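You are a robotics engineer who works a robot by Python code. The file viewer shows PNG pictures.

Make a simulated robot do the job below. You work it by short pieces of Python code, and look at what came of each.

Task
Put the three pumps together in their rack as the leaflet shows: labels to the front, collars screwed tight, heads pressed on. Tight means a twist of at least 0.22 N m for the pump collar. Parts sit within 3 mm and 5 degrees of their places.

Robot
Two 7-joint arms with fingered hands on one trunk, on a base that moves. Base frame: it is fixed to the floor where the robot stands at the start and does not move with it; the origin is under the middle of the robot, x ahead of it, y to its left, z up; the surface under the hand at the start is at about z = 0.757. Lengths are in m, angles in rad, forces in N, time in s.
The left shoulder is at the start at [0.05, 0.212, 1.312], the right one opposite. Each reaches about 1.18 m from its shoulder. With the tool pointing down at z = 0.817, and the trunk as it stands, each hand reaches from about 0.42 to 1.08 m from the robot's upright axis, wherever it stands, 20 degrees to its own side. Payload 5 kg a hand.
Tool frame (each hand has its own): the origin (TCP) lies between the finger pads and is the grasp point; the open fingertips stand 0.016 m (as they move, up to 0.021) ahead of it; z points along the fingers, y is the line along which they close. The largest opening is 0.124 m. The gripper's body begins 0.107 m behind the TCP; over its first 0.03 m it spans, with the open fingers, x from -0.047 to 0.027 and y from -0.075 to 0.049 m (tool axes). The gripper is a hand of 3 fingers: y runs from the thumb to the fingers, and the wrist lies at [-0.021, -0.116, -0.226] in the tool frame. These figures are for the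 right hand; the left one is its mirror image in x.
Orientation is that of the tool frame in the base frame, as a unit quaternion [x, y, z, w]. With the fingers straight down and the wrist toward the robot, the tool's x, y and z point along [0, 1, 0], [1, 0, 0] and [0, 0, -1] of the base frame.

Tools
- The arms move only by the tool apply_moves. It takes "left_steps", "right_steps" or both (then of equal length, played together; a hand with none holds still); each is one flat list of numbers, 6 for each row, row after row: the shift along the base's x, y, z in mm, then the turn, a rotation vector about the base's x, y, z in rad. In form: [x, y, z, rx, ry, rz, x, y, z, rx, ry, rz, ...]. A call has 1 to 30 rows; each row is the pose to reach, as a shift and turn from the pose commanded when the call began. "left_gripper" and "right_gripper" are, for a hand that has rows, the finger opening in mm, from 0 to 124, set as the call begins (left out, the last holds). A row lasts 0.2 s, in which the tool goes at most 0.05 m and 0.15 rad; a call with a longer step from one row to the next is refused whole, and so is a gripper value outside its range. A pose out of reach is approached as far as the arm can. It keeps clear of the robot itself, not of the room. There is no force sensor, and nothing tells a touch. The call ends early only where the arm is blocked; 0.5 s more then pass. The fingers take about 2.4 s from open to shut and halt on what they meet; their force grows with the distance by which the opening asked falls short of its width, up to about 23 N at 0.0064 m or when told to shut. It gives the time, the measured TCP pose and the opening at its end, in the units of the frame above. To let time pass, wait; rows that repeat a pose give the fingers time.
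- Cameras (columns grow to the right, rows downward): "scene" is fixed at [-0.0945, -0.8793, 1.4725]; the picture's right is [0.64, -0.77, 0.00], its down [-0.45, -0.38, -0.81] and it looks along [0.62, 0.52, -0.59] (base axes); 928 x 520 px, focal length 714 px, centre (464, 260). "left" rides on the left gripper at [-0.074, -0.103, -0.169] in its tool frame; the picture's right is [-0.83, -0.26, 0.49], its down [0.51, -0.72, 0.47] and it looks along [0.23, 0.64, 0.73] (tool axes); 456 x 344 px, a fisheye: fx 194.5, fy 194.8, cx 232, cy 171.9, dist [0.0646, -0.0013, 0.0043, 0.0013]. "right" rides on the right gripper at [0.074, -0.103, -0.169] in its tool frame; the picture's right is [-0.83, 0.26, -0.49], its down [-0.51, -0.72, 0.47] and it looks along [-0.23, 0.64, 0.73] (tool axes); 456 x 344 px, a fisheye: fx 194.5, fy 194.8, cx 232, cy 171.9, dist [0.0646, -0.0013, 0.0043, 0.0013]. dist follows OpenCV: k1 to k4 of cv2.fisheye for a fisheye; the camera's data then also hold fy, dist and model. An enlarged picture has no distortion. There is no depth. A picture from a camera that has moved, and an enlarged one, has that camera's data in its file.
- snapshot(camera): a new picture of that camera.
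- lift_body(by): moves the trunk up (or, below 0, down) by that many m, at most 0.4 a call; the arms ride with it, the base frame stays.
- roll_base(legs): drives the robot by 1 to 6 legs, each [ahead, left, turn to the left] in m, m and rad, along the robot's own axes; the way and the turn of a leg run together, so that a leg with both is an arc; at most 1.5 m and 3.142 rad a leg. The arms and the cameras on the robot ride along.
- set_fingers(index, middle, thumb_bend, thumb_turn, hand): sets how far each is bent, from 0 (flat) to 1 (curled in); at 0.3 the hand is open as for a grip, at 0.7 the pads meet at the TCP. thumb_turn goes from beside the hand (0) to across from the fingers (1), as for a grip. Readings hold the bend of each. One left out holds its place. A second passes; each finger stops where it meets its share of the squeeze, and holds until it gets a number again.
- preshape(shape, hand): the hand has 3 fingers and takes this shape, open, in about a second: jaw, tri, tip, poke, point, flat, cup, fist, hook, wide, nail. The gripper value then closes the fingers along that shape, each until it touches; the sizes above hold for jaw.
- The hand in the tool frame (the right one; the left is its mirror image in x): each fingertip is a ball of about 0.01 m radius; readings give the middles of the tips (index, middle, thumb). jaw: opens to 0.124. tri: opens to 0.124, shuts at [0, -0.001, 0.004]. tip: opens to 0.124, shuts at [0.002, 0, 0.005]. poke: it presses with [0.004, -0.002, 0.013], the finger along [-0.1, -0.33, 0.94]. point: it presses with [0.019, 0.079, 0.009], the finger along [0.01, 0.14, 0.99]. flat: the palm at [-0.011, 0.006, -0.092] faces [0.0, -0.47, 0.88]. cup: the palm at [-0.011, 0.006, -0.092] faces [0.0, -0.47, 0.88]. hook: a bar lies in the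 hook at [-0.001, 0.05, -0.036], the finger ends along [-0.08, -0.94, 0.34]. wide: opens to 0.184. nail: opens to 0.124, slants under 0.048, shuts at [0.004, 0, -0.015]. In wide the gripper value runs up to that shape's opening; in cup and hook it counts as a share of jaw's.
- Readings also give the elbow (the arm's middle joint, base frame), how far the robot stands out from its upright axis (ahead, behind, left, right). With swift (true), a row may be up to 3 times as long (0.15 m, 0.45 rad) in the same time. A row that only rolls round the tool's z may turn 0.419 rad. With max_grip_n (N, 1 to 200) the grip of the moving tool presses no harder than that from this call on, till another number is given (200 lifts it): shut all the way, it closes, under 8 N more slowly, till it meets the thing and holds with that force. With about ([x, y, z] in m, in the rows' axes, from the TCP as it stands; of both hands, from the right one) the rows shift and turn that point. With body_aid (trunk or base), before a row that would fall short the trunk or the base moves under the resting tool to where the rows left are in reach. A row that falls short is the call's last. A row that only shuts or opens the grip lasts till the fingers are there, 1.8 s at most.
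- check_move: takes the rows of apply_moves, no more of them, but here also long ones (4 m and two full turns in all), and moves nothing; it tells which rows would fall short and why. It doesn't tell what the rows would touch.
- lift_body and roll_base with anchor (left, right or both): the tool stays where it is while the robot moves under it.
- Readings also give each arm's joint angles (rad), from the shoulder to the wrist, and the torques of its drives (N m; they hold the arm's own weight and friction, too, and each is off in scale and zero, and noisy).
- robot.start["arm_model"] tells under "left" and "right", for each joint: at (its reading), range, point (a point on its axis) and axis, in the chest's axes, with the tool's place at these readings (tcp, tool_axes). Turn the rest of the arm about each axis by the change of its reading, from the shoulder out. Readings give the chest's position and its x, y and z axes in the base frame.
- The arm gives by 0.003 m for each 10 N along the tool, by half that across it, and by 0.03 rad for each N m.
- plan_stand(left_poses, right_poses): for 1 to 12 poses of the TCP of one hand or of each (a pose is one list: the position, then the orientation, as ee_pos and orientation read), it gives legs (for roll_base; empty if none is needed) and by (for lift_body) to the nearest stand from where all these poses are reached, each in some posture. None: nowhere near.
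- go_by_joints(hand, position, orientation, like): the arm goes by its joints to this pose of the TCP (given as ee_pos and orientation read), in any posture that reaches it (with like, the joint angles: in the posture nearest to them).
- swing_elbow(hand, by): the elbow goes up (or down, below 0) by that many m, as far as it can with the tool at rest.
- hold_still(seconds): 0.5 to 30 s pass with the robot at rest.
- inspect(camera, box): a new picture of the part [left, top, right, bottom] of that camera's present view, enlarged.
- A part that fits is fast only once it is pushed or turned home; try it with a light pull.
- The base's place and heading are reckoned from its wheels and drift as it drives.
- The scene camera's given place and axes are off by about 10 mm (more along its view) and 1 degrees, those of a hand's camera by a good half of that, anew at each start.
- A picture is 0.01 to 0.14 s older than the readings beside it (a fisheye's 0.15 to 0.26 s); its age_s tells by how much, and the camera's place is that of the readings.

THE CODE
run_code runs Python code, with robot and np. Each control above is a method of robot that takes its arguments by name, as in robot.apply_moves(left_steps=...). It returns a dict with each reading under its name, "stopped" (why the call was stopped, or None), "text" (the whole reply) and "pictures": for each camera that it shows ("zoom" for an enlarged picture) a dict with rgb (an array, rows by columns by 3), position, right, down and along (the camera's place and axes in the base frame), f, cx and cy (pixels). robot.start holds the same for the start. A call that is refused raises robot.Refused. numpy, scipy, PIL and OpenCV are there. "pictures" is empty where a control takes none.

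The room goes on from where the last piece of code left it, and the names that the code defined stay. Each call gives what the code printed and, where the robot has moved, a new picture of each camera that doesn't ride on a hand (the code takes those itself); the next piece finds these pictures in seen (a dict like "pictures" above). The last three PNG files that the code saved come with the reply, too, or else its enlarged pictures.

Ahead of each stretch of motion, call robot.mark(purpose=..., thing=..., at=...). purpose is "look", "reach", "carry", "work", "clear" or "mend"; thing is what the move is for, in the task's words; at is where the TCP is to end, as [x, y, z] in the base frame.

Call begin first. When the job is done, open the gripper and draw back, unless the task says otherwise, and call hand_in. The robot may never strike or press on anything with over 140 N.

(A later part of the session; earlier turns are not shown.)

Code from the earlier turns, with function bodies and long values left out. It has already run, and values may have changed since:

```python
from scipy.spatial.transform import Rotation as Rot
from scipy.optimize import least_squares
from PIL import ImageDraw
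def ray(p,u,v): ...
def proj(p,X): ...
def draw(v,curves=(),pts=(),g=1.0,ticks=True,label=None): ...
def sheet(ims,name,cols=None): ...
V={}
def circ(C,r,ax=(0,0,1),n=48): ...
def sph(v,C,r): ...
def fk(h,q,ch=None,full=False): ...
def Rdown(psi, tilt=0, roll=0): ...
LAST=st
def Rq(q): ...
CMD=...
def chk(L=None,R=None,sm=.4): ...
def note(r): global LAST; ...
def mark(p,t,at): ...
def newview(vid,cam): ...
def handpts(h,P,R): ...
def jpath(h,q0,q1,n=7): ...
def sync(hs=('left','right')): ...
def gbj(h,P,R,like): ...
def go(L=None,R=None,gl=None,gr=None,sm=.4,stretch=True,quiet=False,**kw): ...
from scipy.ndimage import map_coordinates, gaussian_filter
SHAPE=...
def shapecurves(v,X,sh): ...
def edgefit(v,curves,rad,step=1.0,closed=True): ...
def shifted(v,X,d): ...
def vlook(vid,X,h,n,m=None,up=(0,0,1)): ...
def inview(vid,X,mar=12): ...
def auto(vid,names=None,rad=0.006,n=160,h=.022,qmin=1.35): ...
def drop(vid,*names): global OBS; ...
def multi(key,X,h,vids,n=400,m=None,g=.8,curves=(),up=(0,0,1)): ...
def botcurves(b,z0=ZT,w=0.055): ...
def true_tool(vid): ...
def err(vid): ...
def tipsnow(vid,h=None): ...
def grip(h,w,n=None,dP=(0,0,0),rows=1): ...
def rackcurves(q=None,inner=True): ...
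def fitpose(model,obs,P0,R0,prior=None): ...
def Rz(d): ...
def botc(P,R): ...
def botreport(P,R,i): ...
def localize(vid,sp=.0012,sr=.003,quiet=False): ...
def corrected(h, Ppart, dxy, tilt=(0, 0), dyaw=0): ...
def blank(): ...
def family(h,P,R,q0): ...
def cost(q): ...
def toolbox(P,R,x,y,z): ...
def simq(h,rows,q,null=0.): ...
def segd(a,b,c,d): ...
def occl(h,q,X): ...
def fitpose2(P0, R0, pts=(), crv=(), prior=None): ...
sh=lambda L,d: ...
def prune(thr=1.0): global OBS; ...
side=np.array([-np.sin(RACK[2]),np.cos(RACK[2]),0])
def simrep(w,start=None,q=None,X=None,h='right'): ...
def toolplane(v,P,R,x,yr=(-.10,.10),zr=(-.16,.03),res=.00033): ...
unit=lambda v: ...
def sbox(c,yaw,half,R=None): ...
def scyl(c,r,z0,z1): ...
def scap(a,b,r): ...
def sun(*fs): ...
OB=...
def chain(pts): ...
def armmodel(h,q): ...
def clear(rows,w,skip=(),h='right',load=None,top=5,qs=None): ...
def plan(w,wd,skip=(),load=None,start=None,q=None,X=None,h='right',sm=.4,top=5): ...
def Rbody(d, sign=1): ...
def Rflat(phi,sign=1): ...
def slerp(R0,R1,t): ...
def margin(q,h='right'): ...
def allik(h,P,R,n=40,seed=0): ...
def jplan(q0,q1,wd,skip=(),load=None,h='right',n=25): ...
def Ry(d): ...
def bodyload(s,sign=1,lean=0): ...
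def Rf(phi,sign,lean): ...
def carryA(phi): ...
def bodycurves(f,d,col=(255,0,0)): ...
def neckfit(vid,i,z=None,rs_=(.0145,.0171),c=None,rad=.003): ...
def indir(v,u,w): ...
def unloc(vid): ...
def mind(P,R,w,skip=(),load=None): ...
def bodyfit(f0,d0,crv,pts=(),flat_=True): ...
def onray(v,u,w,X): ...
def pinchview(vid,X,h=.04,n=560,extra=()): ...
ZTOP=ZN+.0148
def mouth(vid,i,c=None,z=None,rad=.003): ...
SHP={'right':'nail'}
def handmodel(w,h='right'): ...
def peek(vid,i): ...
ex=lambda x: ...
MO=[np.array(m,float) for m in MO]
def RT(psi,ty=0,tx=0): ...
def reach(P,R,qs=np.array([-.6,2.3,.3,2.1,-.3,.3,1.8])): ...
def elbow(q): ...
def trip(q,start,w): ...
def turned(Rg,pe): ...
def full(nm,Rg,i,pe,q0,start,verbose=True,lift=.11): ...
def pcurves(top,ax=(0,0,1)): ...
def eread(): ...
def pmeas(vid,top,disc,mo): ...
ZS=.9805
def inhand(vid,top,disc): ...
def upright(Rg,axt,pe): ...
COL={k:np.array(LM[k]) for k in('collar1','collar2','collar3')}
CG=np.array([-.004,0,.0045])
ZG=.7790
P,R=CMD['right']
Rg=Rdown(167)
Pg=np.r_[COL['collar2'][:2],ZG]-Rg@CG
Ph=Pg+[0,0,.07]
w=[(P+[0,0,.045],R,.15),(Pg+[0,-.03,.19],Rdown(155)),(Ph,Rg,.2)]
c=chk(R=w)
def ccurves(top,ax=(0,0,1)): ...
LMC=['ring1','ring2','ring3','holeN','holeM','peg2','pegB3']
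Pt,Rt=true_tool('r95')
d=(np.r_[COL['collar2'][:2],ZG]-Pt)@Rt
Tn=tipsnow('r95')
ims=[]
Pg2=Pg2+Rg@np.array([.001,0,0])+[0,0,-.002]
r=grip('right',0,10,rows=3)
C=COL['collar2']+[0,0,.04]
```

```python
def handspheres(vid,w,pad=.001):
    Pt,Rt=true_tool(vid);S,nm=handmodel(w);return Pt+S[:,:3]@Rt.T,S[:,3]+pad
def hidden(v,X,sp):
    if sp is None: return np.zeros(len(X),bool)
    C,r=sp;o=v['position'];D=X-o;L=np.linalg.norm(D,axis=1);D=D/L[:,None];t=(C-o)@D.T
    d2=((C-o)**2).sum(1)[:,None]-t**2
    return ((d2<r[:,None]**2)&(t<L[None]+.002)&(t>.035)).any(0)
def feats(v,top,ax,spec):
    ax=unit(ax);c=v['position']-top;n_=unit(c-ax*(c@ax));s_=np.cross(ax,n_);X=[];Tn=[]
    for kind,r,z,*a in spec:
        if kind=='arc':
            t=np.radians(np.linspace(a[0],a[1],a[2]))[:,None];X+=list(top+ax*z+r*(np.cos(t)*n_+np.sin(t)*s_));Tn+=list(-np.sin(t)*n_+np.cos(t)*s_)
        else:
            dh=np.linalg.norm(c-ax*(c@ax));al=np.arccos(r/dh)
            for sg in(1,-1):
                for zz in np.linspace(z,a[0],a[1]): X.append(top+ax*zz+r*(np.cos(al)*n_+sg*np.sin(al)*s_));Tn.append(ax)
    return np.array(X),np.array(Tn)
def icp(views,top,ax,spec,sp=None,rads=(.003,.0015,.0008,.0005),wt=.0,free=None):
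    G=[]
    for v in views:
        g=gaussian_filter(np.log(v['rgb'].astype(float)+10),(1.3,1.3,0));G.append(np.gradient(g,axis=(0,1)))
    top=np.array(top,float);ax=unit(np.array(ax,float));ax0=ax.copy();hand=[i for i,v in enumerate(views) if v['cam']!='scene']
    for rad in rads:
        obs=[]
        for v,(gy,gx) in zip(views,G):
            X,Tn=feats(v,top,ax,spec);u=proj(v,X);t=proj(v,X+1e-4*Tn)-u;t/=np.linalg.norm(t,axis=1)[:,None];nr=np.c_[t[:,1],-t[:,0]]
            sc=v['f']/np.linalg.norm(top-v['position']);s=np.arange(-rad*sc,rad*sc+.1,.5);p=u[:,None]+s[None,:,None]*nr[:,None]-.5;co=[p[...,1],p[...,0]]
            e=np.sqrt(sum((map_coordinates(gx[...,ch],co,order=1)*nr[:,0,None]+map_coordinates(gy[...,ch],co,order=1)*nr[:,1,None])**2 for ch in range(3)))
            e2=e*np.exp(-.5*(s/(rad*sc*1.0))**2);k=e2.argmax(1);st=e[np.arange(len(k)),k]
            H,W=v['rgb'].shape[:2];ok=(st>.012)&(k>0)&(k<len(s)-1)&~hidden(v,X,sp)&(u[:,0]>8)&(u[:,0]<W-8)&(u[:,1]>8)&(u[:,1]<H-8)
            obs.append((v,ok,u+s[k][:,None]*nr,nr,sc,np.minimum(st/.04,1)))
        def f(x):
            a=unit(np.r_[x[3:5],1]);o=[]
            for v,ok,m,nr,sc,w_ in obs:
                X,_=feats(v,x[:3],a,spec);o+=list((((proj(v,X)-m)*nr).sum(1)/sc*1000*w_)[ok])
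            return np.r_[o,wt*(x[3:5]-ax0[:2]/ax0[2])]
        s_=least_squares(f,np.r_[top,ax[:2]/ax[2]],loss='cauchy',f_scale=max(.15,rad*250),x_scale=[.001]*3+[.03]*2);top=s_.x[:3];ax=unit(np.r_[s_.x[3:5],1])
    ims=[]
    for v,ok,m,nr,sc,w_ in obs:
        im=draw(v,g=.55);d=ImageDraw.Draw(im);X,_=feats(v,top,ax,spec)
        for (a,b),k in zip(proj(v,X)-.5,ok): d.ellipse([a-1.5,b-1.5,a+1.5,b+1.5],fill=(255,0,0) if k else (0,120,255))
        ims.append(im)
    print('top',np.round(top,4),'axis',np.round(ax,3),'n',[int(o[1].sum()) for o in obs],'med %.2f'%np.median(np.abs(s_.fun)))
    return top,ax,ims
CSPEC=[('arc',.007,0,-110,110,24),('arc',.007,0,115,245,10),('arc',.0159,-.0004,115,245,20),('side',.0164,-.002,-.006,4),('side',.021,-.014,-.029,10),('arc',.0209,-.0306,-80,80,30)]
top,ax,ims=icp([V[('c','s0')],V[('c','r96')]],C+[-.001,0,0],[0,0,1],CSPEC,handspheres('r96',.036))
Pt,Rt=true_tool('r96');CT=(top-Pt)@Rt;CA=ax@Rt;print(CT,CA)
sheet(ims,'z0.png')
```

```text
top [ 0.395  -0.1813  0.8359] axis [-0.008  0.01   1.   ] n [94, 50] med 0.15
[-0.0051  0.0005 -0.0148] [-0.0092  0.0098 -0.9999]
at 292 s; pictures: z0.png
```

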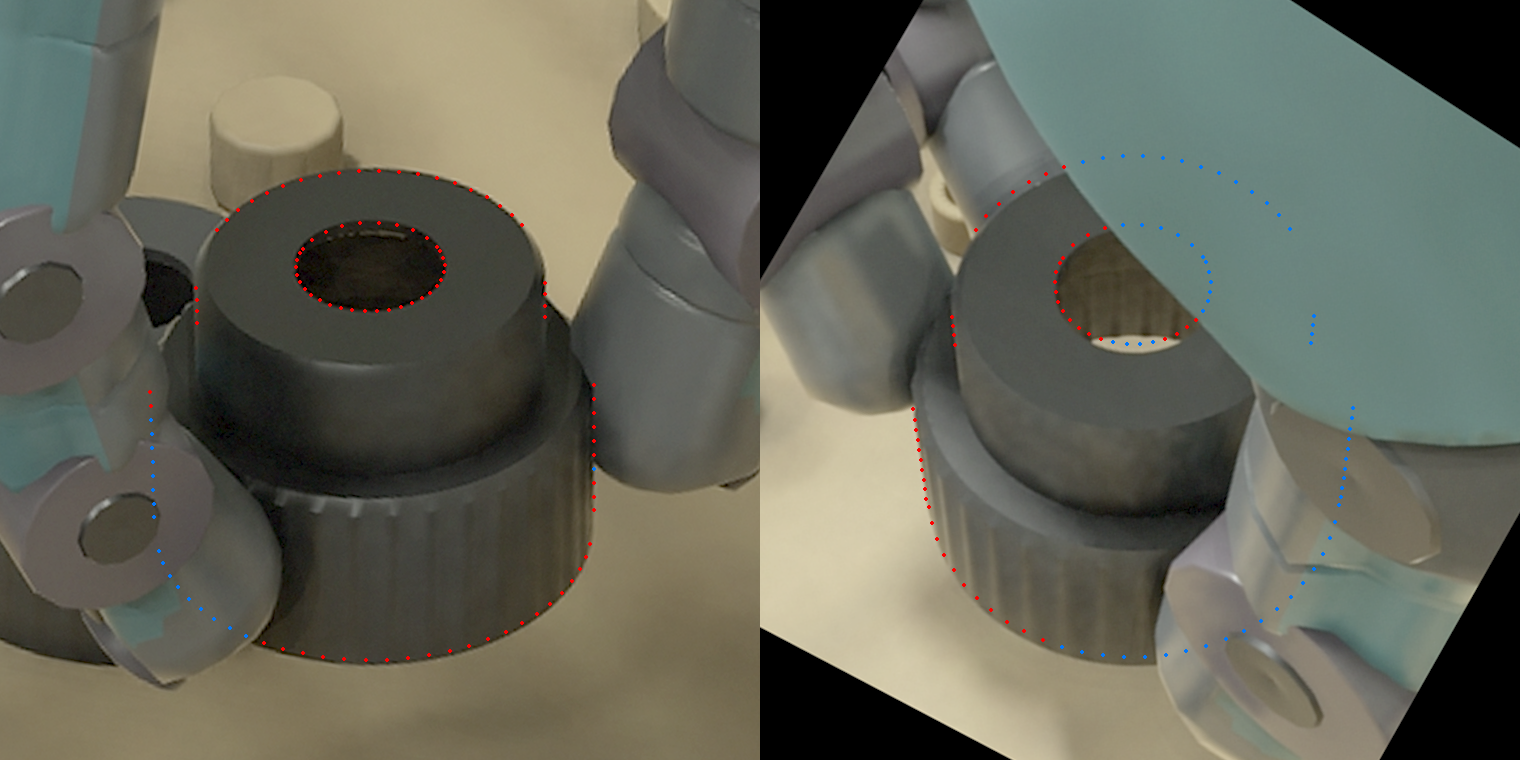

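```python
P,R=CMD['right']
cl=np.array([[*(CT+[x,y,.021]),.0115] for x,y in((.012,0),(-.012,0),(0,.012),(0,-.012),(.008,.008),(-.008,.008),(.008,-.008),(-.008,-.008))])
R2=Rdown(282);P2=np.r_[MO[2][:2],ZS+.0045+.0307]-R2@CT
w=[(P+[0,0,.07],R),(P+[.015,-.04,.19],Rdown(185)),(P2+[0,.05,.025],Rdown(265)),(P2+[0,0,.014],R2,.1),(P2,R2,.05)]
plan(w,.036,load=cl,X=[np.r_[MO[2][:2],ZS]]);c=chk(R=w);assert 'every row' in c['text']
go(R=w)
newview('r97','right');Pt,Rt=true_tool('r97')
X=np.r_[MO[2][:2],ZS+.008]
multi('c',X,.046,['s0','r97'],n=800)
top,ax,ims=icp([V[('c','s0')],V[('c','r97')]],Pt+Rt@CT,Rt@CA,CSPEC,handspheres('r97',.036))
sheet(ims,'z0.png')
```

```text
21 rows; q [ 0.01  1.36  0.3   2.4  -2.36  1.95 -1.17] elbow [ 0.06 -0.68  1.2 ] margins [0.25 0.1  1.89 0.11 0.51 0.02 1.83] err 0.000 step 0.32 view 0.008
  clear: stem2 3 (load r20), collar3 29 (load r0), collar1 30 (load r0), stand 31 (thumb r0), stem1 31 (middle r13)
21 rows: every row is in reach
right fingertips at the last pose, as now bent (base frame): [[0.461, -0.539, 0.997], [0.438, -0.546, 0.997], [0.441, -0.489, 0.998]]
21 rows
right t 296.7 cmd [ 0.4474 -0.5174  1.0009] psi -78.0 err mm [-0.5 -1.7 -0.2] mrad [ 0.  0. -1.] w 0.0343 q [ 0.38  1.82 -0.28  2.4  -2.14  1.59 -0.88] elbow [ 0.09 -0.68  1.39]
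top [ 0.4408 -0.52    1.0167] axis [-0.025 -0.006  1.   ] n [90, 43] med 0.10
at 297 s; pictures: scene, z0.png
```

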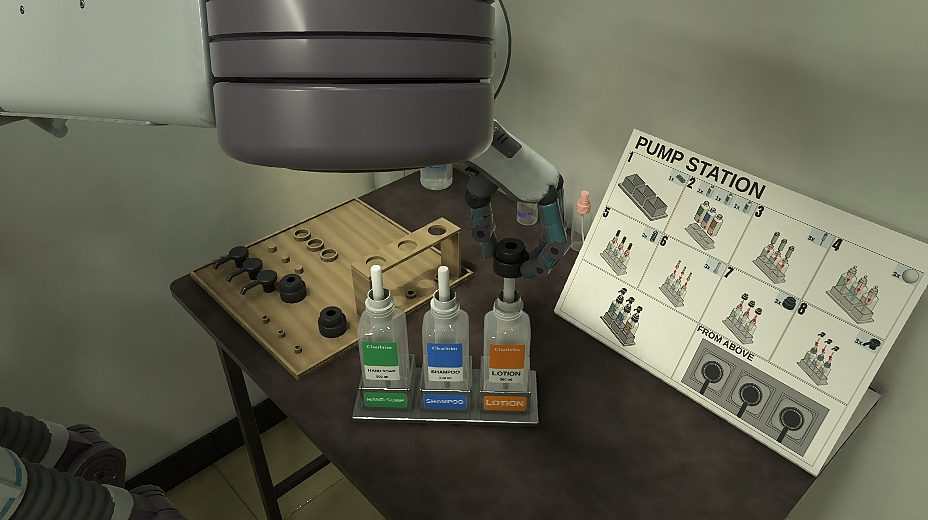

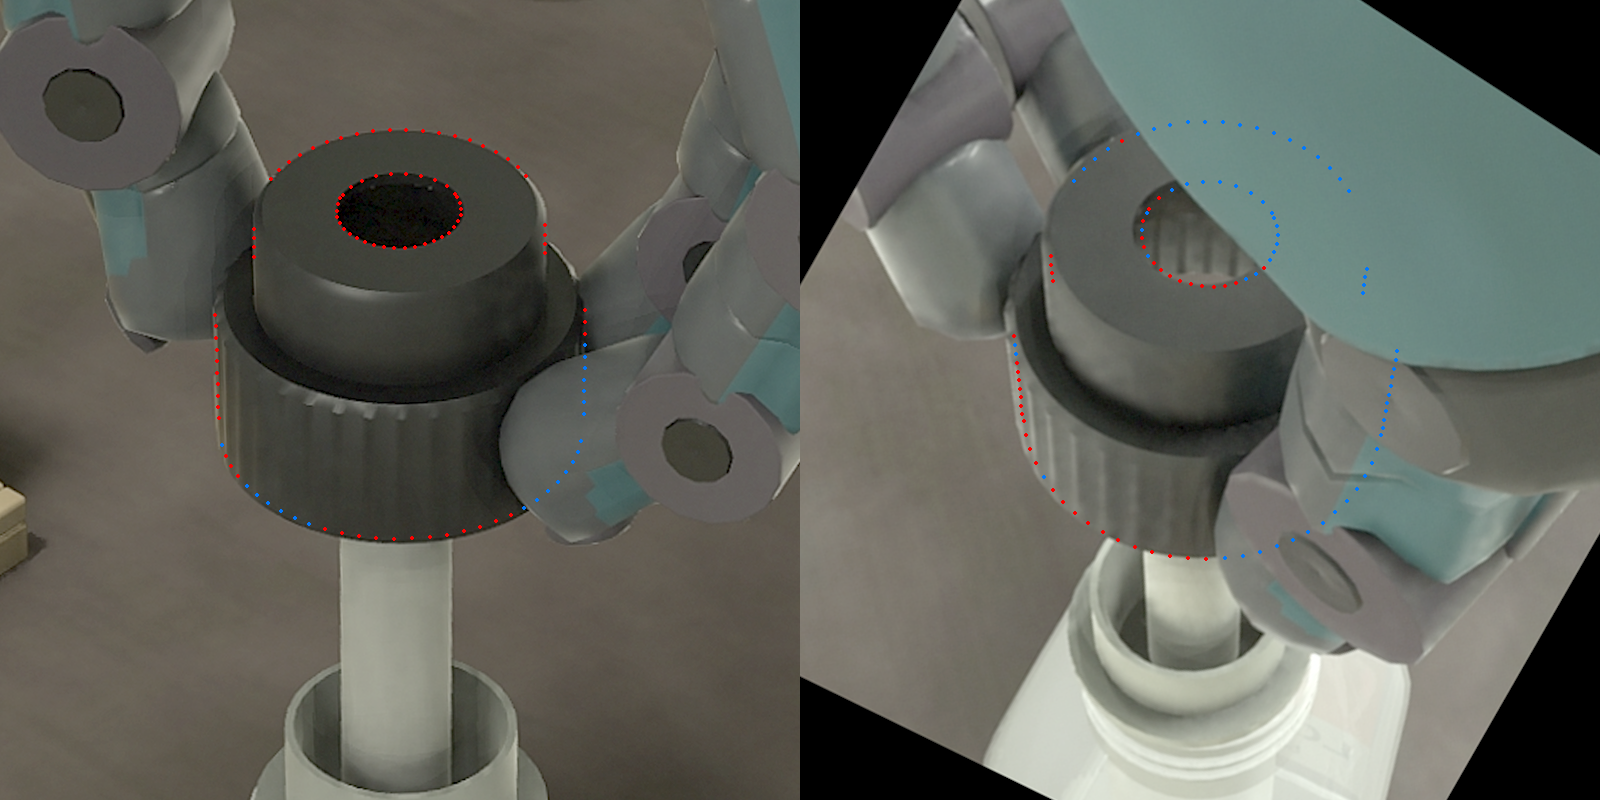

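```python
P,R=CMD['right'];d=np.array([.0003,.0001,0])
go(R=[(P+d+[0,0,-.026],R,.06),(P+d+[0,0,-.045],R,.025)])
newview('r98','right');Pt,Rt=true_tool('r98')
X=np.r_[MO[2][:2],ZTOP+.008]
multi('c',X,.046,['s0','r98'],n=800)
top,ax,ims=icp([V[('c','s0')],V[('c','r98')]],Pt+Rt@CT,Rt@CA,CSPEC[2:],handspheres('r98',.036),wt=30)
sheet(ims,'z0.png')
```

```text
8 rows
right t 298.7 cmd [ 0.4477 -0.5173  0.9559] psi -78.0 err mm [-0.3 -0.3  2.8] mrad [ 0.  0. -1.] w 0.0331 q [ 0.27  1.71 -0.25  2.38 -2.26  1.62 -0.87] elbow [ 0.1  -0.69  1.34]
top [ 0.4414 -0.5164  0.9702] axis [-0.067 -0.014  0.998] n [61, 31] med 0.15
at 299 s; pictures: scene, z0.png
```

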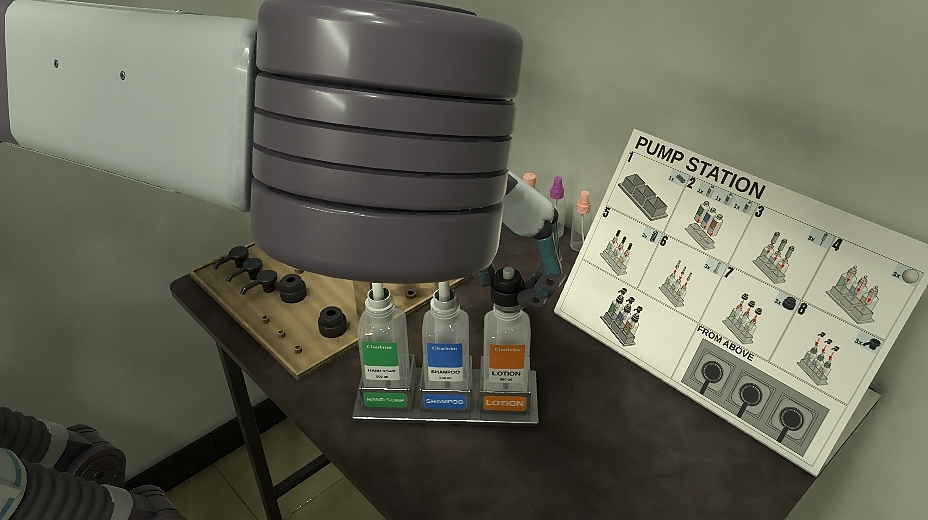

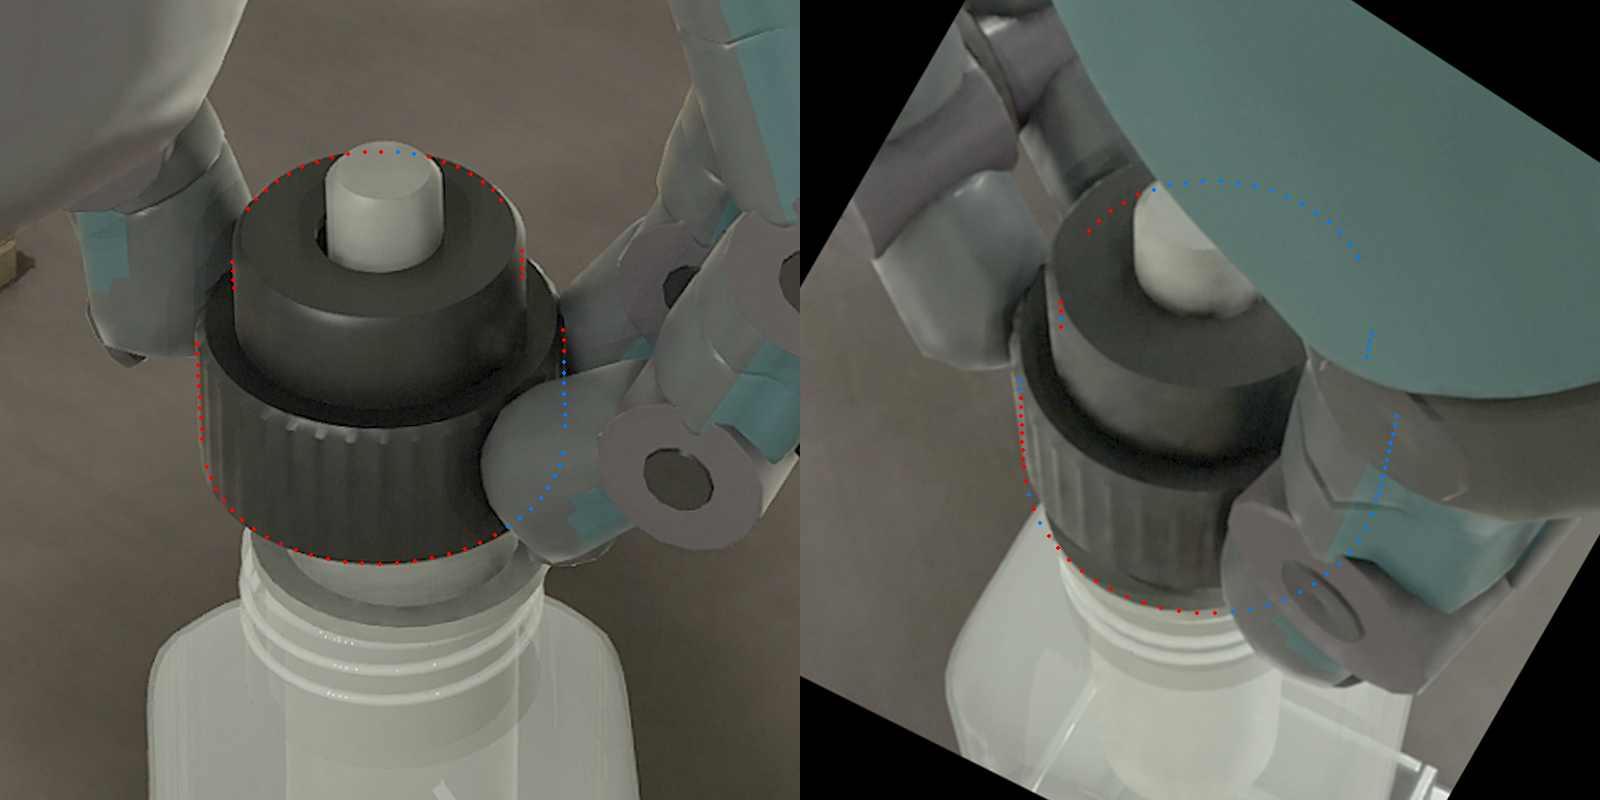

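```python
P,R=CMD['right'];d=np.array([.0014,-.0009,0])
go(R=[(P+d+[0,0,-.006],R,.03),(P+d+[0,0,-.0215],R,.02)])
def torq(): return np.array(LAST['right_joint torques'])
newview('r99','right');Pt,Rt=true_tool('r99')
X=np.r_[MO[2][:2],.935]
ims=multi('c',X,.046,['s0','r99'],n=800,g=.55)
print(Pt+Rt@CT,torq(),LAST['right_fingertips'])
sheet(ims,'z0.png')
```

```text
7 rows
right t 300.4 cmd [ 0.4491 -0.5182  0.9344] psi -78.0 err mm [-0.2  0.4  2.4] mrad [ 0.  0. -1.] w 0.0331 q [ 0.24  1.64 -0.23  2.36 -2.32  1.65 -0.9 ] elbow [ 0.09 -0.69  1.31]
[ 0.4443 -0.5207  0.9509] [12.26 37.52 14.72  2.76 -1.64  0.42  0.56] [[0.0075, 0.0242, 0.0049], [-0.015, 0.0256, 0.004], [0.0012, -0.0289, 0.0041]]
at 300 s; pictures: scene, z0.png
```

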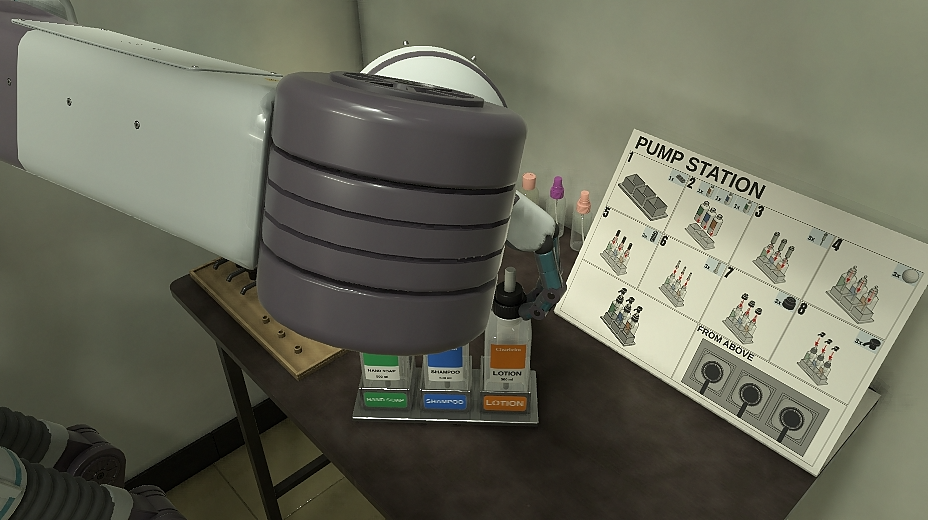

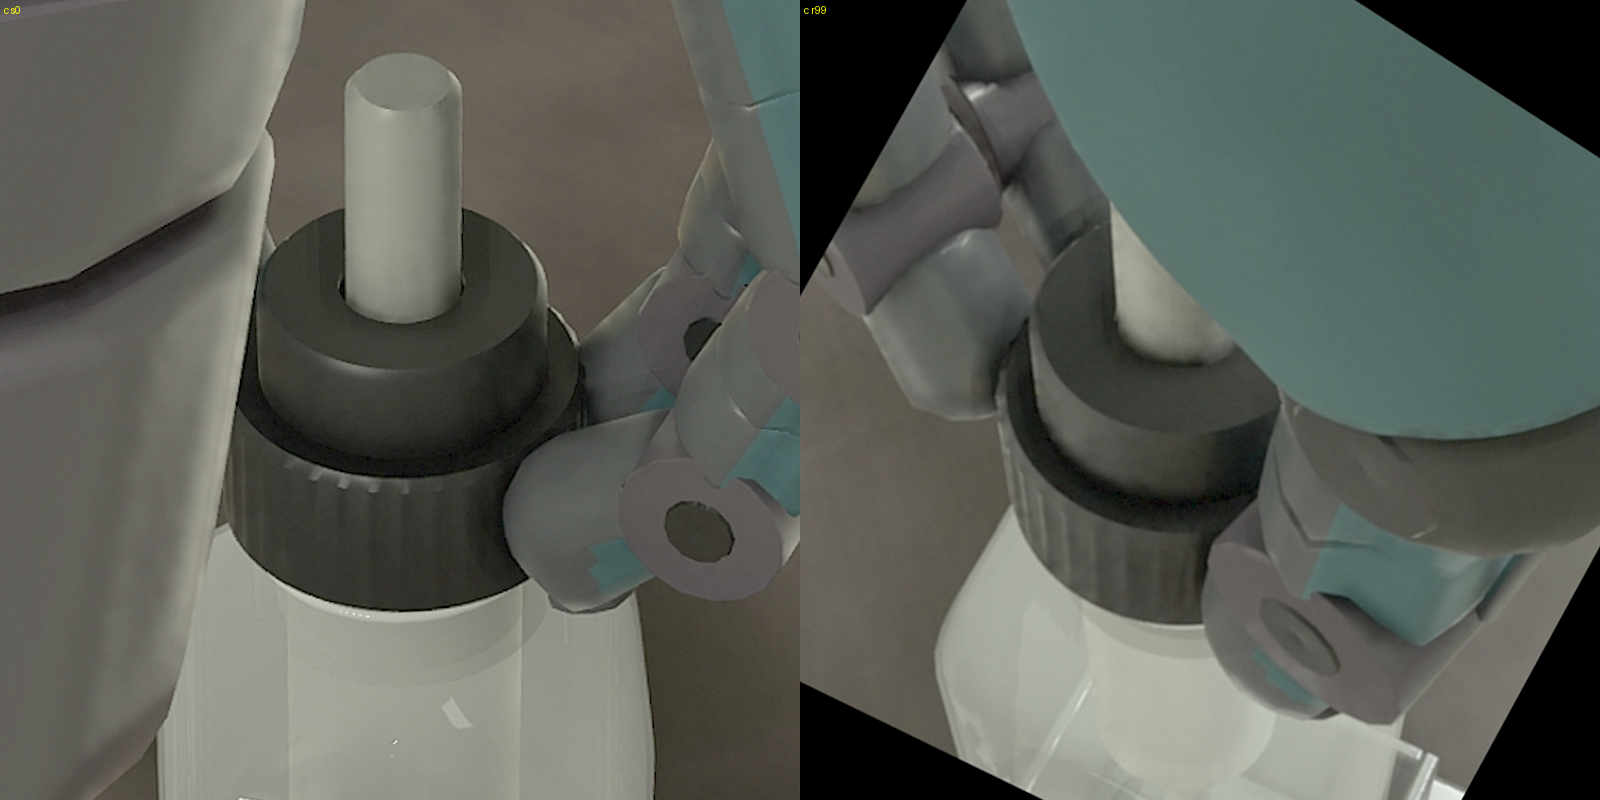

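```python
def cz(i,z0,rad=.004,label='',n=420,h=.036):
    X=np.r_[MO[i][:2],z0];v=vlook('s0',X-[0,0,.006],h,n)
    spec=[('arc',.0159,-.0004,115,150,12),('arc',.0159,-.0004,210,245,12),('arc',.0209,-.0306,-50,50,24),('arc',.007,0,-60,60,12),('side',.0164,-.002,-.006,5)]
    cur=[]
    for s in spec:
        F,_=feats(v,X,np.array([0,0,1.]),[s]);cur+=[F] if s[0]=='arc' else [F[:5],F[5:]]
    d,q=edgefit(v,cur,rad/h*n/2);u=proj(v,X)+d;r_=ray(v,*u);o=v['position'];hd=unit(np.r_[(X-o)[:2],0]);Y=o+r_*((X-o)@hd)/(r_@hd)
    print(label,'collar top z %.4f'%Y[2],'lateral %.1f'%(1000*(Y-X)@np.cross(hd,[0,0,1])),'q %.2f'%q)
    return Y,draw(v,[c+(Y-X) for c in cur],g=.55,label=label)
Y0,im0=cz(2,.951,label='before')
P,R=CMD['right']
mark('work','collar',P+[0,0,-.008])
go(R=[(P+[0,0,-.004],R,.012)])
Y1,im1=cz(2,.949,label='after');print(torq(),LAST['right_fingertips'])
sheet([im0,im1],'z0.png')
```

```text
before collar top z 0.9517 lateral 0.2 q 3.14
4 rows
right t 301.5 cmd [ 0.4491 -0.5182  0.9304] psi -78.0 err mm [1.6 1.5 5. ] mrad [-4.  2. -5.] w 0.0339 q [ 0.23  1.6  -0.22  2.35 -2.34  1.68 -0.91] elbow [ 0.09 -0.69  1.29]
after collar top z 0.9504 lateral -0.1 q 3.28
[ 7.77 32.89 10.83  2.93 -0.65 -0.41  0.52] [[0.0091, 0.0241, 0.0048], [-0.015, 0.0256, 0.004], [-0.0004, -0.0291, 0.003]]
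at 302 s; pictures: scene, z0.png
```

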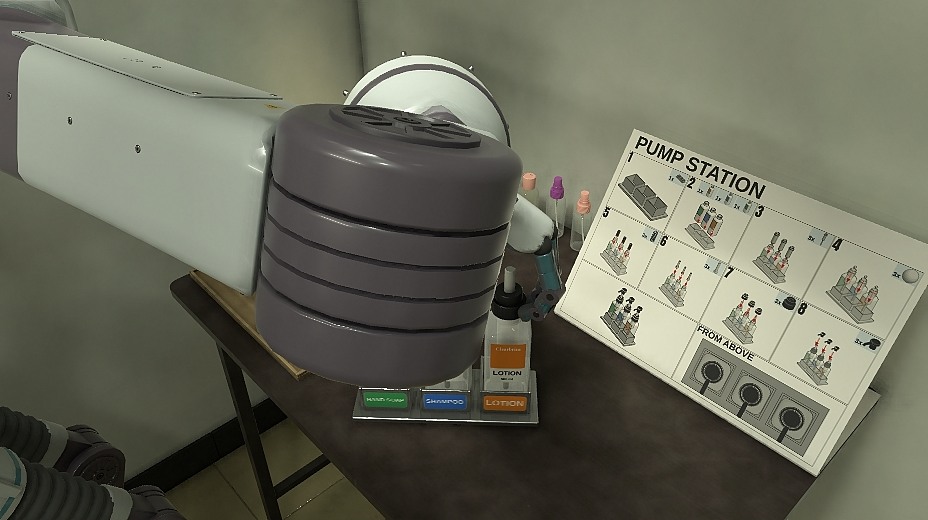

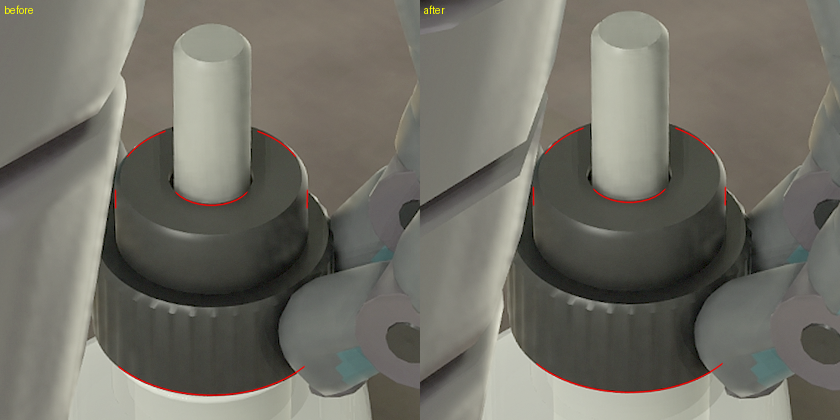

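```python
X=np.r_[MO[2][:2],.965];v=vlook('s0',X,.085,850)
sheet([draw(v,[circ(np.r_[MO[2][:2],z],r_) for z in(.96,.98) for r_ in(.0715,)],g=.6)],'z0.png')
# turning range from here
def screw(i,ps0,ps1,z0,z1,c=None,off=None,step=8.4):
    c=AXC[i] if c is None else c;off=GOFF if off is None else off;n=int(np.ceil(abs(ps1-ps0)/step));o=[]
    for k in range(1,n+1):
        t=k/n;Rr=Rdown(ps0+(ps1-ps0)*t);Pp=np.r_[c[:2],0]-Rr@np.r_[off[:2],0];Pp[2]=z0+(z1-z0)*t;o.append((Pp,Rr))
    return o
AXC={2:np.array([.4430,-.5192])};GOFF=CT.copy()
P,R=CMD['right'];print('cmd axis',(P+R@CT)[:2],'MO',MO[2])
rows=screw(2,282,5,P[2]+.001,P[2]-.002)
o=simq('right',rows,LAST['right_joint angles']);Q=np.array([x[0] for x in o])
for k in range(0,len(rows),3): print(round(282-277*(k+1)/len(rows)),np.round(Q[k],2),np.round(elbow(Q[k]),2),'%.3f v%.3f'%(o[k][1],occl('right',Q[k],np.r_[MO[2][:2],.94])))
clear(rows,.036,('stem2','top2','bottle2'),qs=Q,top=7)
```

```text
cmd axis [ 0.4442 -0.5197] MO [ 0.4425 -0.5189  0.9395]
274 [ 0.26  1.44 -0.16  2.33 -2.36  1.87 -0.9 ] [ 0.08 -0.69  1.22] 0.000 v-0.003
248 [ 1.21  1.44 -1.11  2.22 -2.09  1.99 -0.46] [ 0.14 -0.68  1.24] 0.000 v-0.019
223 [ 1.72  1.41 -1.62  2.09 -1.78  1.99 -0.05] [ 0.17 -0.68  1.26] 0.000 v-0.026
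198 [ 1.73  1.39 -1.62  1.97 -1.54  1.96  0.29] [ 0.17 -0.68  1.26] 0.000 v-0.026
173 [ 1.72  1.42 -1.6   1.87 -1.33  1.87  0.6 ] [ 0.16 -0.68  1.27] 0.000 v-0.025
148 [ 1.71  1.47 -1.59  1.82 -1.16  1.72  0.9 ] [ 0.14 -0.68  1.27] 0.000 v-0.018
123 [ 1.7   1.55 -1.59  1.82 -1.03  1.52  1.17] [ 0.1  -0.69  1.28] 0.000 v-0.005
97 [ 1.68  1.65 -1.61  1.86 -0.97  1.27  1.46] [ 0.06 -0.69  1.29] 0.000 v-0.021
72 [ 1.67  1.75 -1.63  1.95 -0.98  0.99  1.79] [ 0.01 -0.69  1.3 ] 0.000 v-0.044
47 [ 1.61  1.84 -1.62  2.07 -1.15  0.7   2.25] [-0.03 -0.68  1.32] 0.000 v-0.034
22 [ 2.41  2.01 -2.21  2.2  -1.76  0.86  2.98] [-0.09 -0.66  1.2 ] 0.000 v-0.025
  clear: stem1 1 (index r19), top1 5 (index r20), bottle1 12 (index r20), top0 76 (index r19), bottle0 82 (index r19), stem0 82 (index r19), rack 105 (index r32)
at 302 s; pictures: z0.png
```

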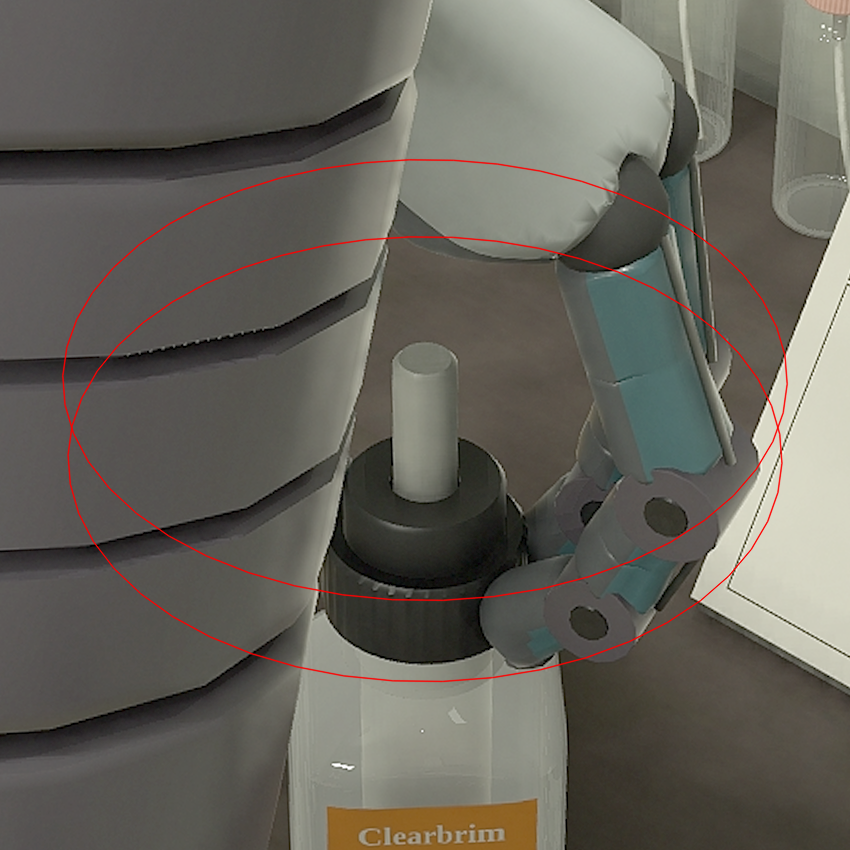

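```python
def _hm(w,h='right'):
    yt=w/2+.01;o=[];nm=[]
    for n_,x,k in(('index',.009,.050),('middle',-.016,.057)):
        c=chain([[x,yt,.005,.010],[x,yt+.015,-.008,.012],[x*1.05,k+.55*(yt-.026),-.040,.013],[x*1.15,.038,-.085,.015]]);o+=c;nm+=[n_]*len(c)
    c=chain([[0,-yt,.003,.011],[0,-yt-.009,-.025,.013],[0,-.045-.4*(yt-.026),-.066,.016],[.003,-.042,-.10,.025]]);o+=c;nm+=['thumb']*len(c)
    for x in(-.022,.003):
        c=chain([[x,.025,-.10,.022],[x-.002,-.02,-.135,.025]]);o+=c;nm+=['palm']*len(c)
    c=chain([[-.015,-.045,-.135,.036],[-.021,-.085,-.185,.04]]);o+=c;nm+=['flange']*len(c)
    o+=[np.array([-.021,-.116,-.226,.068])];nm+=['wrist']
    c=chain([[.01,-.09,-.18,.012],[.07,-.108,-.178,.012]])+[np.array([.076,-.108,-.176,.021])];o+=c;nm+=['camera']*len(c)
    o=np.array(o)
    if h=='left': o[:,0]*=-1
    return o,nm
qn=np.array(LAST['right_joint angles'])
F=family('right',*fk('right',qn),qn)
rows=screw(2,282,158,P[2]+.001,P[2])
for q in F[::5]:
    o=simq('right',rows,q);Q=np.array([x[0] for x in o])
    print(np.round(q,2),np.round(elbow(q),2),'v%.3f'%occl('right',q,np.r_[MO[2][:2],.94]),'-> end',np.round(Q[-1],2),'z%.2f v%.3f e%.3f'%(elbow(Q[-1])[2],occl('right',Q[-1],np.r_[MO[2][:2],.94]),max(x[1] for x in o)))
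blank()
```

```text
[ 2.58  1.58 -2.55  2.35 -2.36  1.71 -0.94] [ 0.09 -0.69  1.28] v0.002 -> end [ 2.43  1.39 -2.4   1.84 -1.14  1.67  0.73] z1.32 v0.002 e0.000
[ 2.64  1.58 -2.6   2.35 -2.36  1.71 -0.94] [ 0.09 -0.69  1.28] v0.002 -> end [ 2.43  1.39 -2.4   1.84 -1.14  1.67  0.73] z1.32 v0.002 e0.000
[ 2.69  1.58 -2.66  2.35 -2.36  1.71 -0.94] [ 0.09 -0.69  1.28] v0.002 -> end [ 2.43  1.39 -2.4   1.84 -1.14  1.67  0.73] z1.32 v0.002 e0.000
[ 2.58  1.58 -2.55  2.35 -2.36  1.71 -0.94] [ 0.09 -0.69  1.28] v0.002 -> end [ 2.43  1.39 -2.4   1.84 -1.14  1.67  0.73] z1.32 v0.002 e0.000
[ 2.64  1.58 -2.6   2.35 -2.36  1.71 -0.94] [ 0.09 -0.69  1.28] v0.002 -> end [ 2.43  1.39 -2.4   1.84 -1.14  1.67  0.73] z1.32 v0.002 e0.000
[ 2.69  1.58 -2.66  2.35 -2.36  1.71 -0.94] [ 0.09 -0.69  1.28] v0.002 -> end [ 2.43  1.39 -2.4   1.84 -1.14  1.67  0.73] z1.32 v0.002 e0.000
[ 2.58  1.58 -2.55  2.35 -2.36  1.71 -0.94] [ 0.09 -0.69  1.28] v0.002 -> end [ 2.43  1.39 -2.4   1.84 -1.14  1.67  0.73] z1.32 v0.002 e0.000
[ 2.64  1.58 -2.6   2.35 -2.36  1.71 -0.94] [ 0.09 -0.69  1.28] v0.002 -> end [ 2.43  1.39 -2.4   1.84 -1.14  1.67  0.73] z1.32 v0.002 e0.000
[ 2.69  1.58 -2.66  2.35 -2.36  1.71 -0.94] [ 0.09 -0.69  1.28] v0.002 -> end [ 2.43  1.39 -2.4   1.84 -1.14  1.67  0.73] z1.32 v0.002 e0.000
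[ 2.58  1.58 -2.55  2.35 -2.36  1.71 -0.94] [ 0.09 -0.69  1.28] v0.002 -> end [ 2.43  1.39 -2.4   1.84 -1.14  1.67  0.73] z1.32 v0.002 e0.000
[ 2.5   1.58 -2.47  2.35 -2.36  1.71 -0.94] [ 0.09 -0.69  1.28] v0.002 -> end [ 2.38  1.4  -2.34  1.84 -1.15  1.68  0.74] z1.31 v-0.002 e0.000
[ 2.22  1.58 -2.19  2.35 -2.35  1.71 -0.94] [ 0.09 -0.69  1.28] v0.002 -> end [ 2.15  1.43 -2.08  1.84 -1.18  1.73  0.76] z1.29 v-0.014 e0.000
[ 1.93  1.58 -1.9   2.35 -2.35  1.7  -0.94] [ 0.09 -0.69  1.28] v0.002 -> end [ 1.9   1.44 -1.8   1.84 -1.2   1.77  0.77] z1.28 v-0.021 e0.000
[ 1.65  1.58 -1.62  2.35 -2.35  1.7  -0.93] [ 0.09 -0.69  1.28] v0.002 -> end [ 1.72  1.44 -1.6   1.84 -1.22  1.79  0.78] z1.27 v-0.022 e0.000
[ 1.37  1.58 -1.34  2.35 -2.35  1.7  -0.93] [ 0.09 -0.69  1.28] v0.002 -> end [ 1.72  1.44 -1.6   1.84 -1.22  1.79  0.78] z1.27 v-0.022 e0.000
[ 1.08  1.58 -1.06  2.35 -2.35  1.7  -0.93] [ 0.09 -0.69  1.28] v0.002 -> end [ 1.72  1.44 -1.6   1.84 -1.22  1.79  0.78] z1.27 v-0.022 e0.000
[ 0.8   1.58 -0.77  2.35 -2.35  1.7  -0.93] [ 0.09 -0.69  1.28] v0.002 -> end [ 1.72  1.44 -1.6   1.84 -1.22  1.79  0.78] z1.27 v-0.022 e0.000
[ 0.52  1.58 -0.49  2.35 -2.35  1.69 -0.93] [ 0.09 -0.69  1.28] v0.002 -> end [ 1.72  1.44 -1.6   1.84 -1.22  1.79  0.78] z1.27 v-0.022 e0.000
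[ 0.29  1.59 -0.27  2.35 -2.34  1.69 -0.92] [ 0.09 -0.69  1.29] v0.002 -> end [ 1.72  1.44 -1.6   1.84 -1.22  1.79  0.78] z1.27 v-0.022 e0.000
[-0.01  1.81 -0.09  2.35 -2.26  1.51 -0.76] [ 0.13 -0.68  1.38] v0.036 -> end [-0.49  1.82  0.46  1.84 -1.08  1.59  0.69] z1.35 v0.032 e0.000
[-0.09  2.07 -0.14  2.35 -2.2   1.29 -0.59] [ 0.19 -0.64  1.47] v0.046 -> end [-0.37  1.91  0.25  1.84 -1.01  1.5   0.64] z1.39 v0.047 e0.000
[-0.17  2.32 -0.21  2.35 -2.18  1.07 -0.42] [ 0.26 -0.57  1.55] v0.046 -> end [-0.3   2.13  0.01  1.84 -0.82  1.31  0.49] z1.46 v0.047 e0.000
[-0.24  2.55 -0.28  2.35 -2.2   0.87 -0.24] [ 0.32 -0.49  1.59] v0.046 -> end [-0.32  2.31 -0.13  1.84 -0.63  1.18  0.33] z1.51 v0.047 e0.000
at 302 s; pictures: z0.png
```

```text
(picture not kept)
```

```python
r=robot.swing_elbow(hand='right',by=.22);note(r);print(r['stopped'],r['time_s'],r['right_joint angles'],r['right_elbow'],eread(),torq())
Y1,im1=cz(2,.950,label='after swing');sheet([im1],'z0.png')
```

```text
None 303.9 [-0.14, 2.211, -0.182, 2.353, -2.187, 1.164, -0.492] [0.2286, -0.6007, 1.5161] [-0.0008  0.0016  0.0009] [15.27 26.87  9.02 -1.31 -0.47  0.17  0.43]
after swing collar top z 0.9496 lateral -1.3 q 3.54
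at 304 s; pictures: scene, z0.png
```

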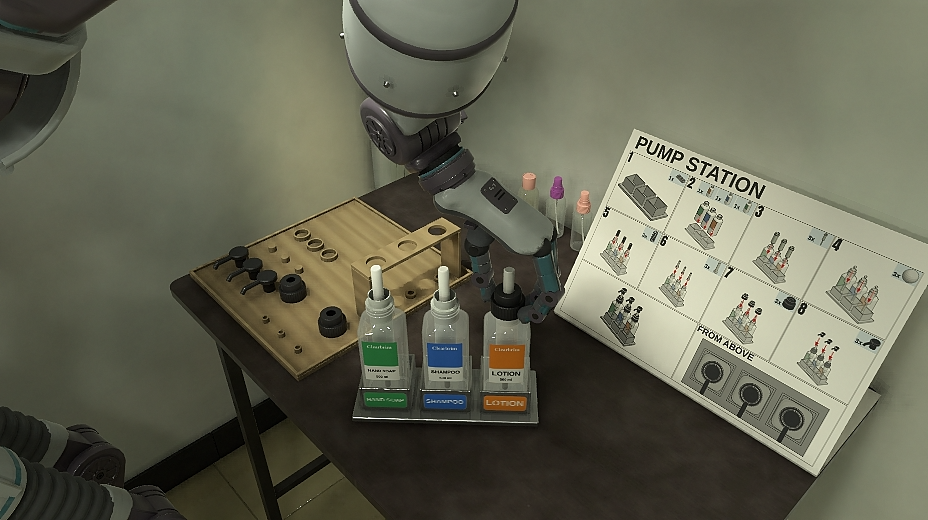

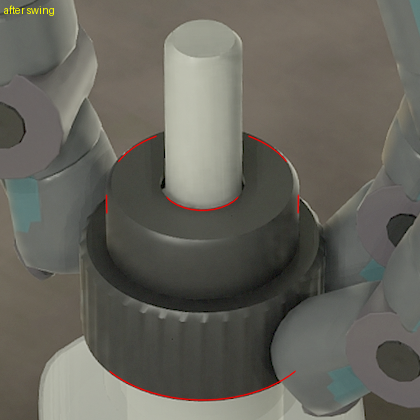

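```python
newview('r100','right');Pt,Rt=true_tool('r100')
X=np.r_[MO[2][:2],.935]
multi('c',X,.05,['s0','r100'],n=800,g=.55)
top,ax,ims=icp([V[('c','s0')]],np.r_[MO[2][:2]+[-.0007,.001],.9496],[0,0,1],CSPEC[2:]+[('arc',.007,0,-60,60,12),('arc',.0205,-.0125,-60,20,14)],handspheres('r100',.036),wt=10,rads=(.0015,.0008,.0005))
sheet(ims+[draw(V[('c','r100')],g=.55)],'z0.png');print(LAST['right_fingertips'],LAST['right_gripper_width'],Rot.from_matrix(Rq(LAST['right_orientation'])@CMD['right'][1].T).as_rotvec())
```

```text
top [ 0.4363 -0.5216  0.9554] axis [0.004 0.012 1.   ] n [78] med 0.05
[[0.0088, 0.0228, 0.0051], [-0.0151, 0.0261, 0.0052], [-0.0004, -0.0291, 0.003]] 0.0326 [-0.0002  0.002  -0.0051]
at 304 s; pictures: z0.png
```

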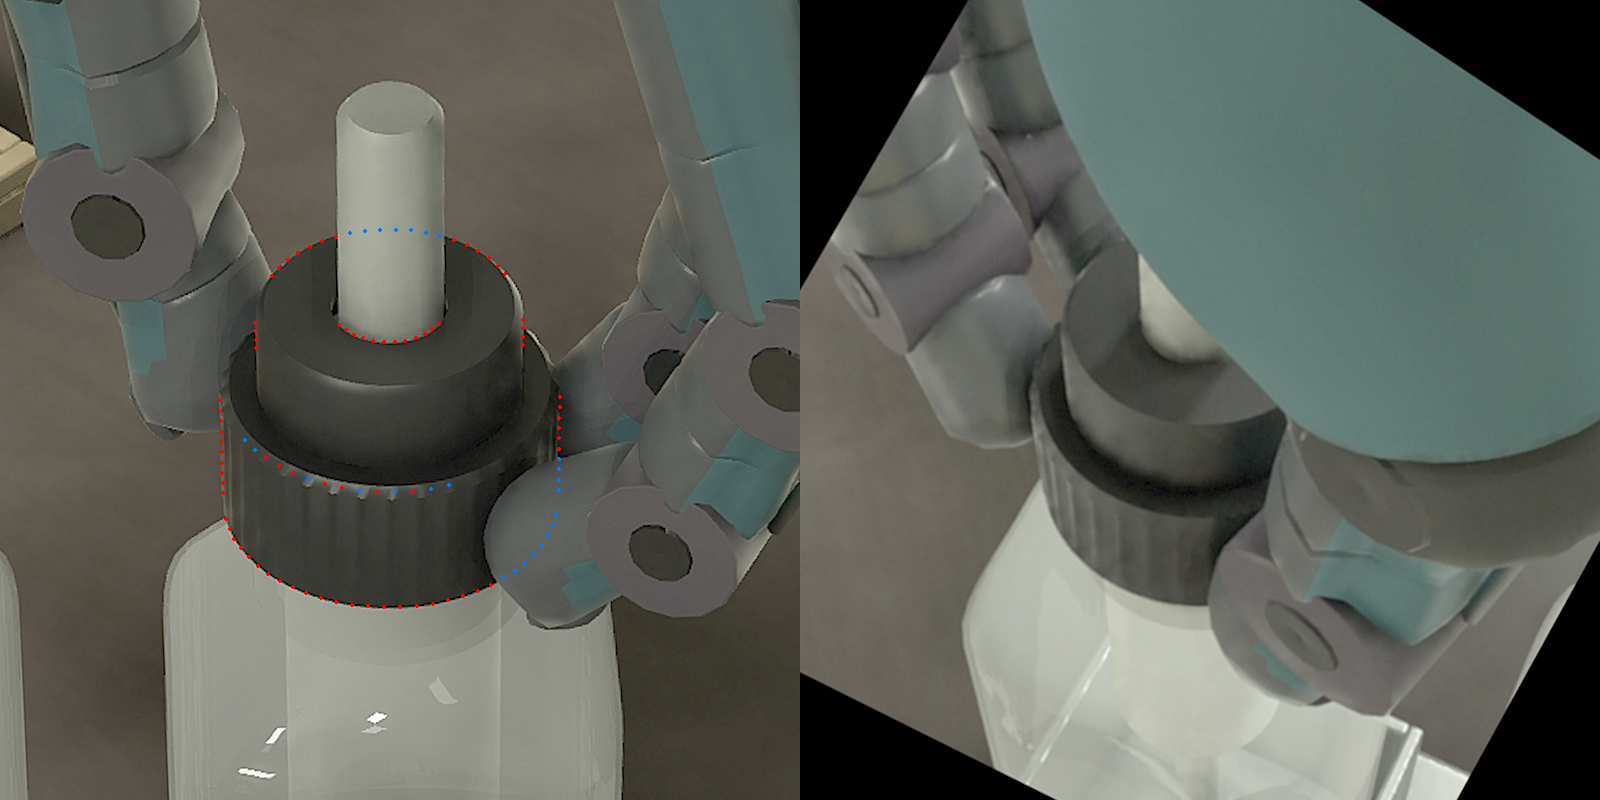

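```python
AXC[2]=np.array([.4437,-.5199]);P,R=CMD['right']
rows=screw(2,282,158,P[2]-.0008,P[2]-.0022)
o=simq('right',rows,LAST['right_joint angles']);Q=np.array([x[0] for x in o]);clear(rows,.034,('stem2','top2','bottle2'),qs=Q)
c=chk(R={'rows':rows});assert 'every row' in c['text']
mark('work','collar',rows[-1][0])
go(R={'rows':rows})
Y1,im1=cz(2,.9485,label='stroke 1');print(torq(),LAST['right_fingertips'])
sheet([im1,draw(vlook('s0',np.r_[MO[2][:2],.86]+.03*np.r_[side[:2],0]*0,.15,840,420),g=.7)],'z0.png')
```

```text
clear: top1 8 (middle r14), stem1 11 (middle r14), bottle1 13 (middle r14), top0 80 (middle r14), bottle0 84 (middle r14)
15 rows: every row is in reach
right fingertips at the last pose, as now bent (base frame): [[0.417, -0.525, 0.925], [0.424, -0.501, 0.925], [0.468, -0.535, 0.927]]
15 rows
right t 307.3 cmd [ 0.4423 -0.5248  0.9282] psi 158.0 err mm [-1.2 -1.2  3.1] mrad [-3.  1.  7.] w 0.0336 q [-0.34  2.04  0.11  1.83 -0.9   1.39  0.56] elbow [ 0.23 -0.64  1.44]
stroke 1 collar top z 0.9493 lateral 0.8 q 2.94
[20.09 28.44 11.99 -4.89 -0.41 -0.1   0.37] [[0.0079, 0.0229, 0.0038], [-0.0151, 0.0256, 0.0034], [0.0002, -0.0283, 0.0035]]
at 307 s; pictures: scene, z0.png
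```

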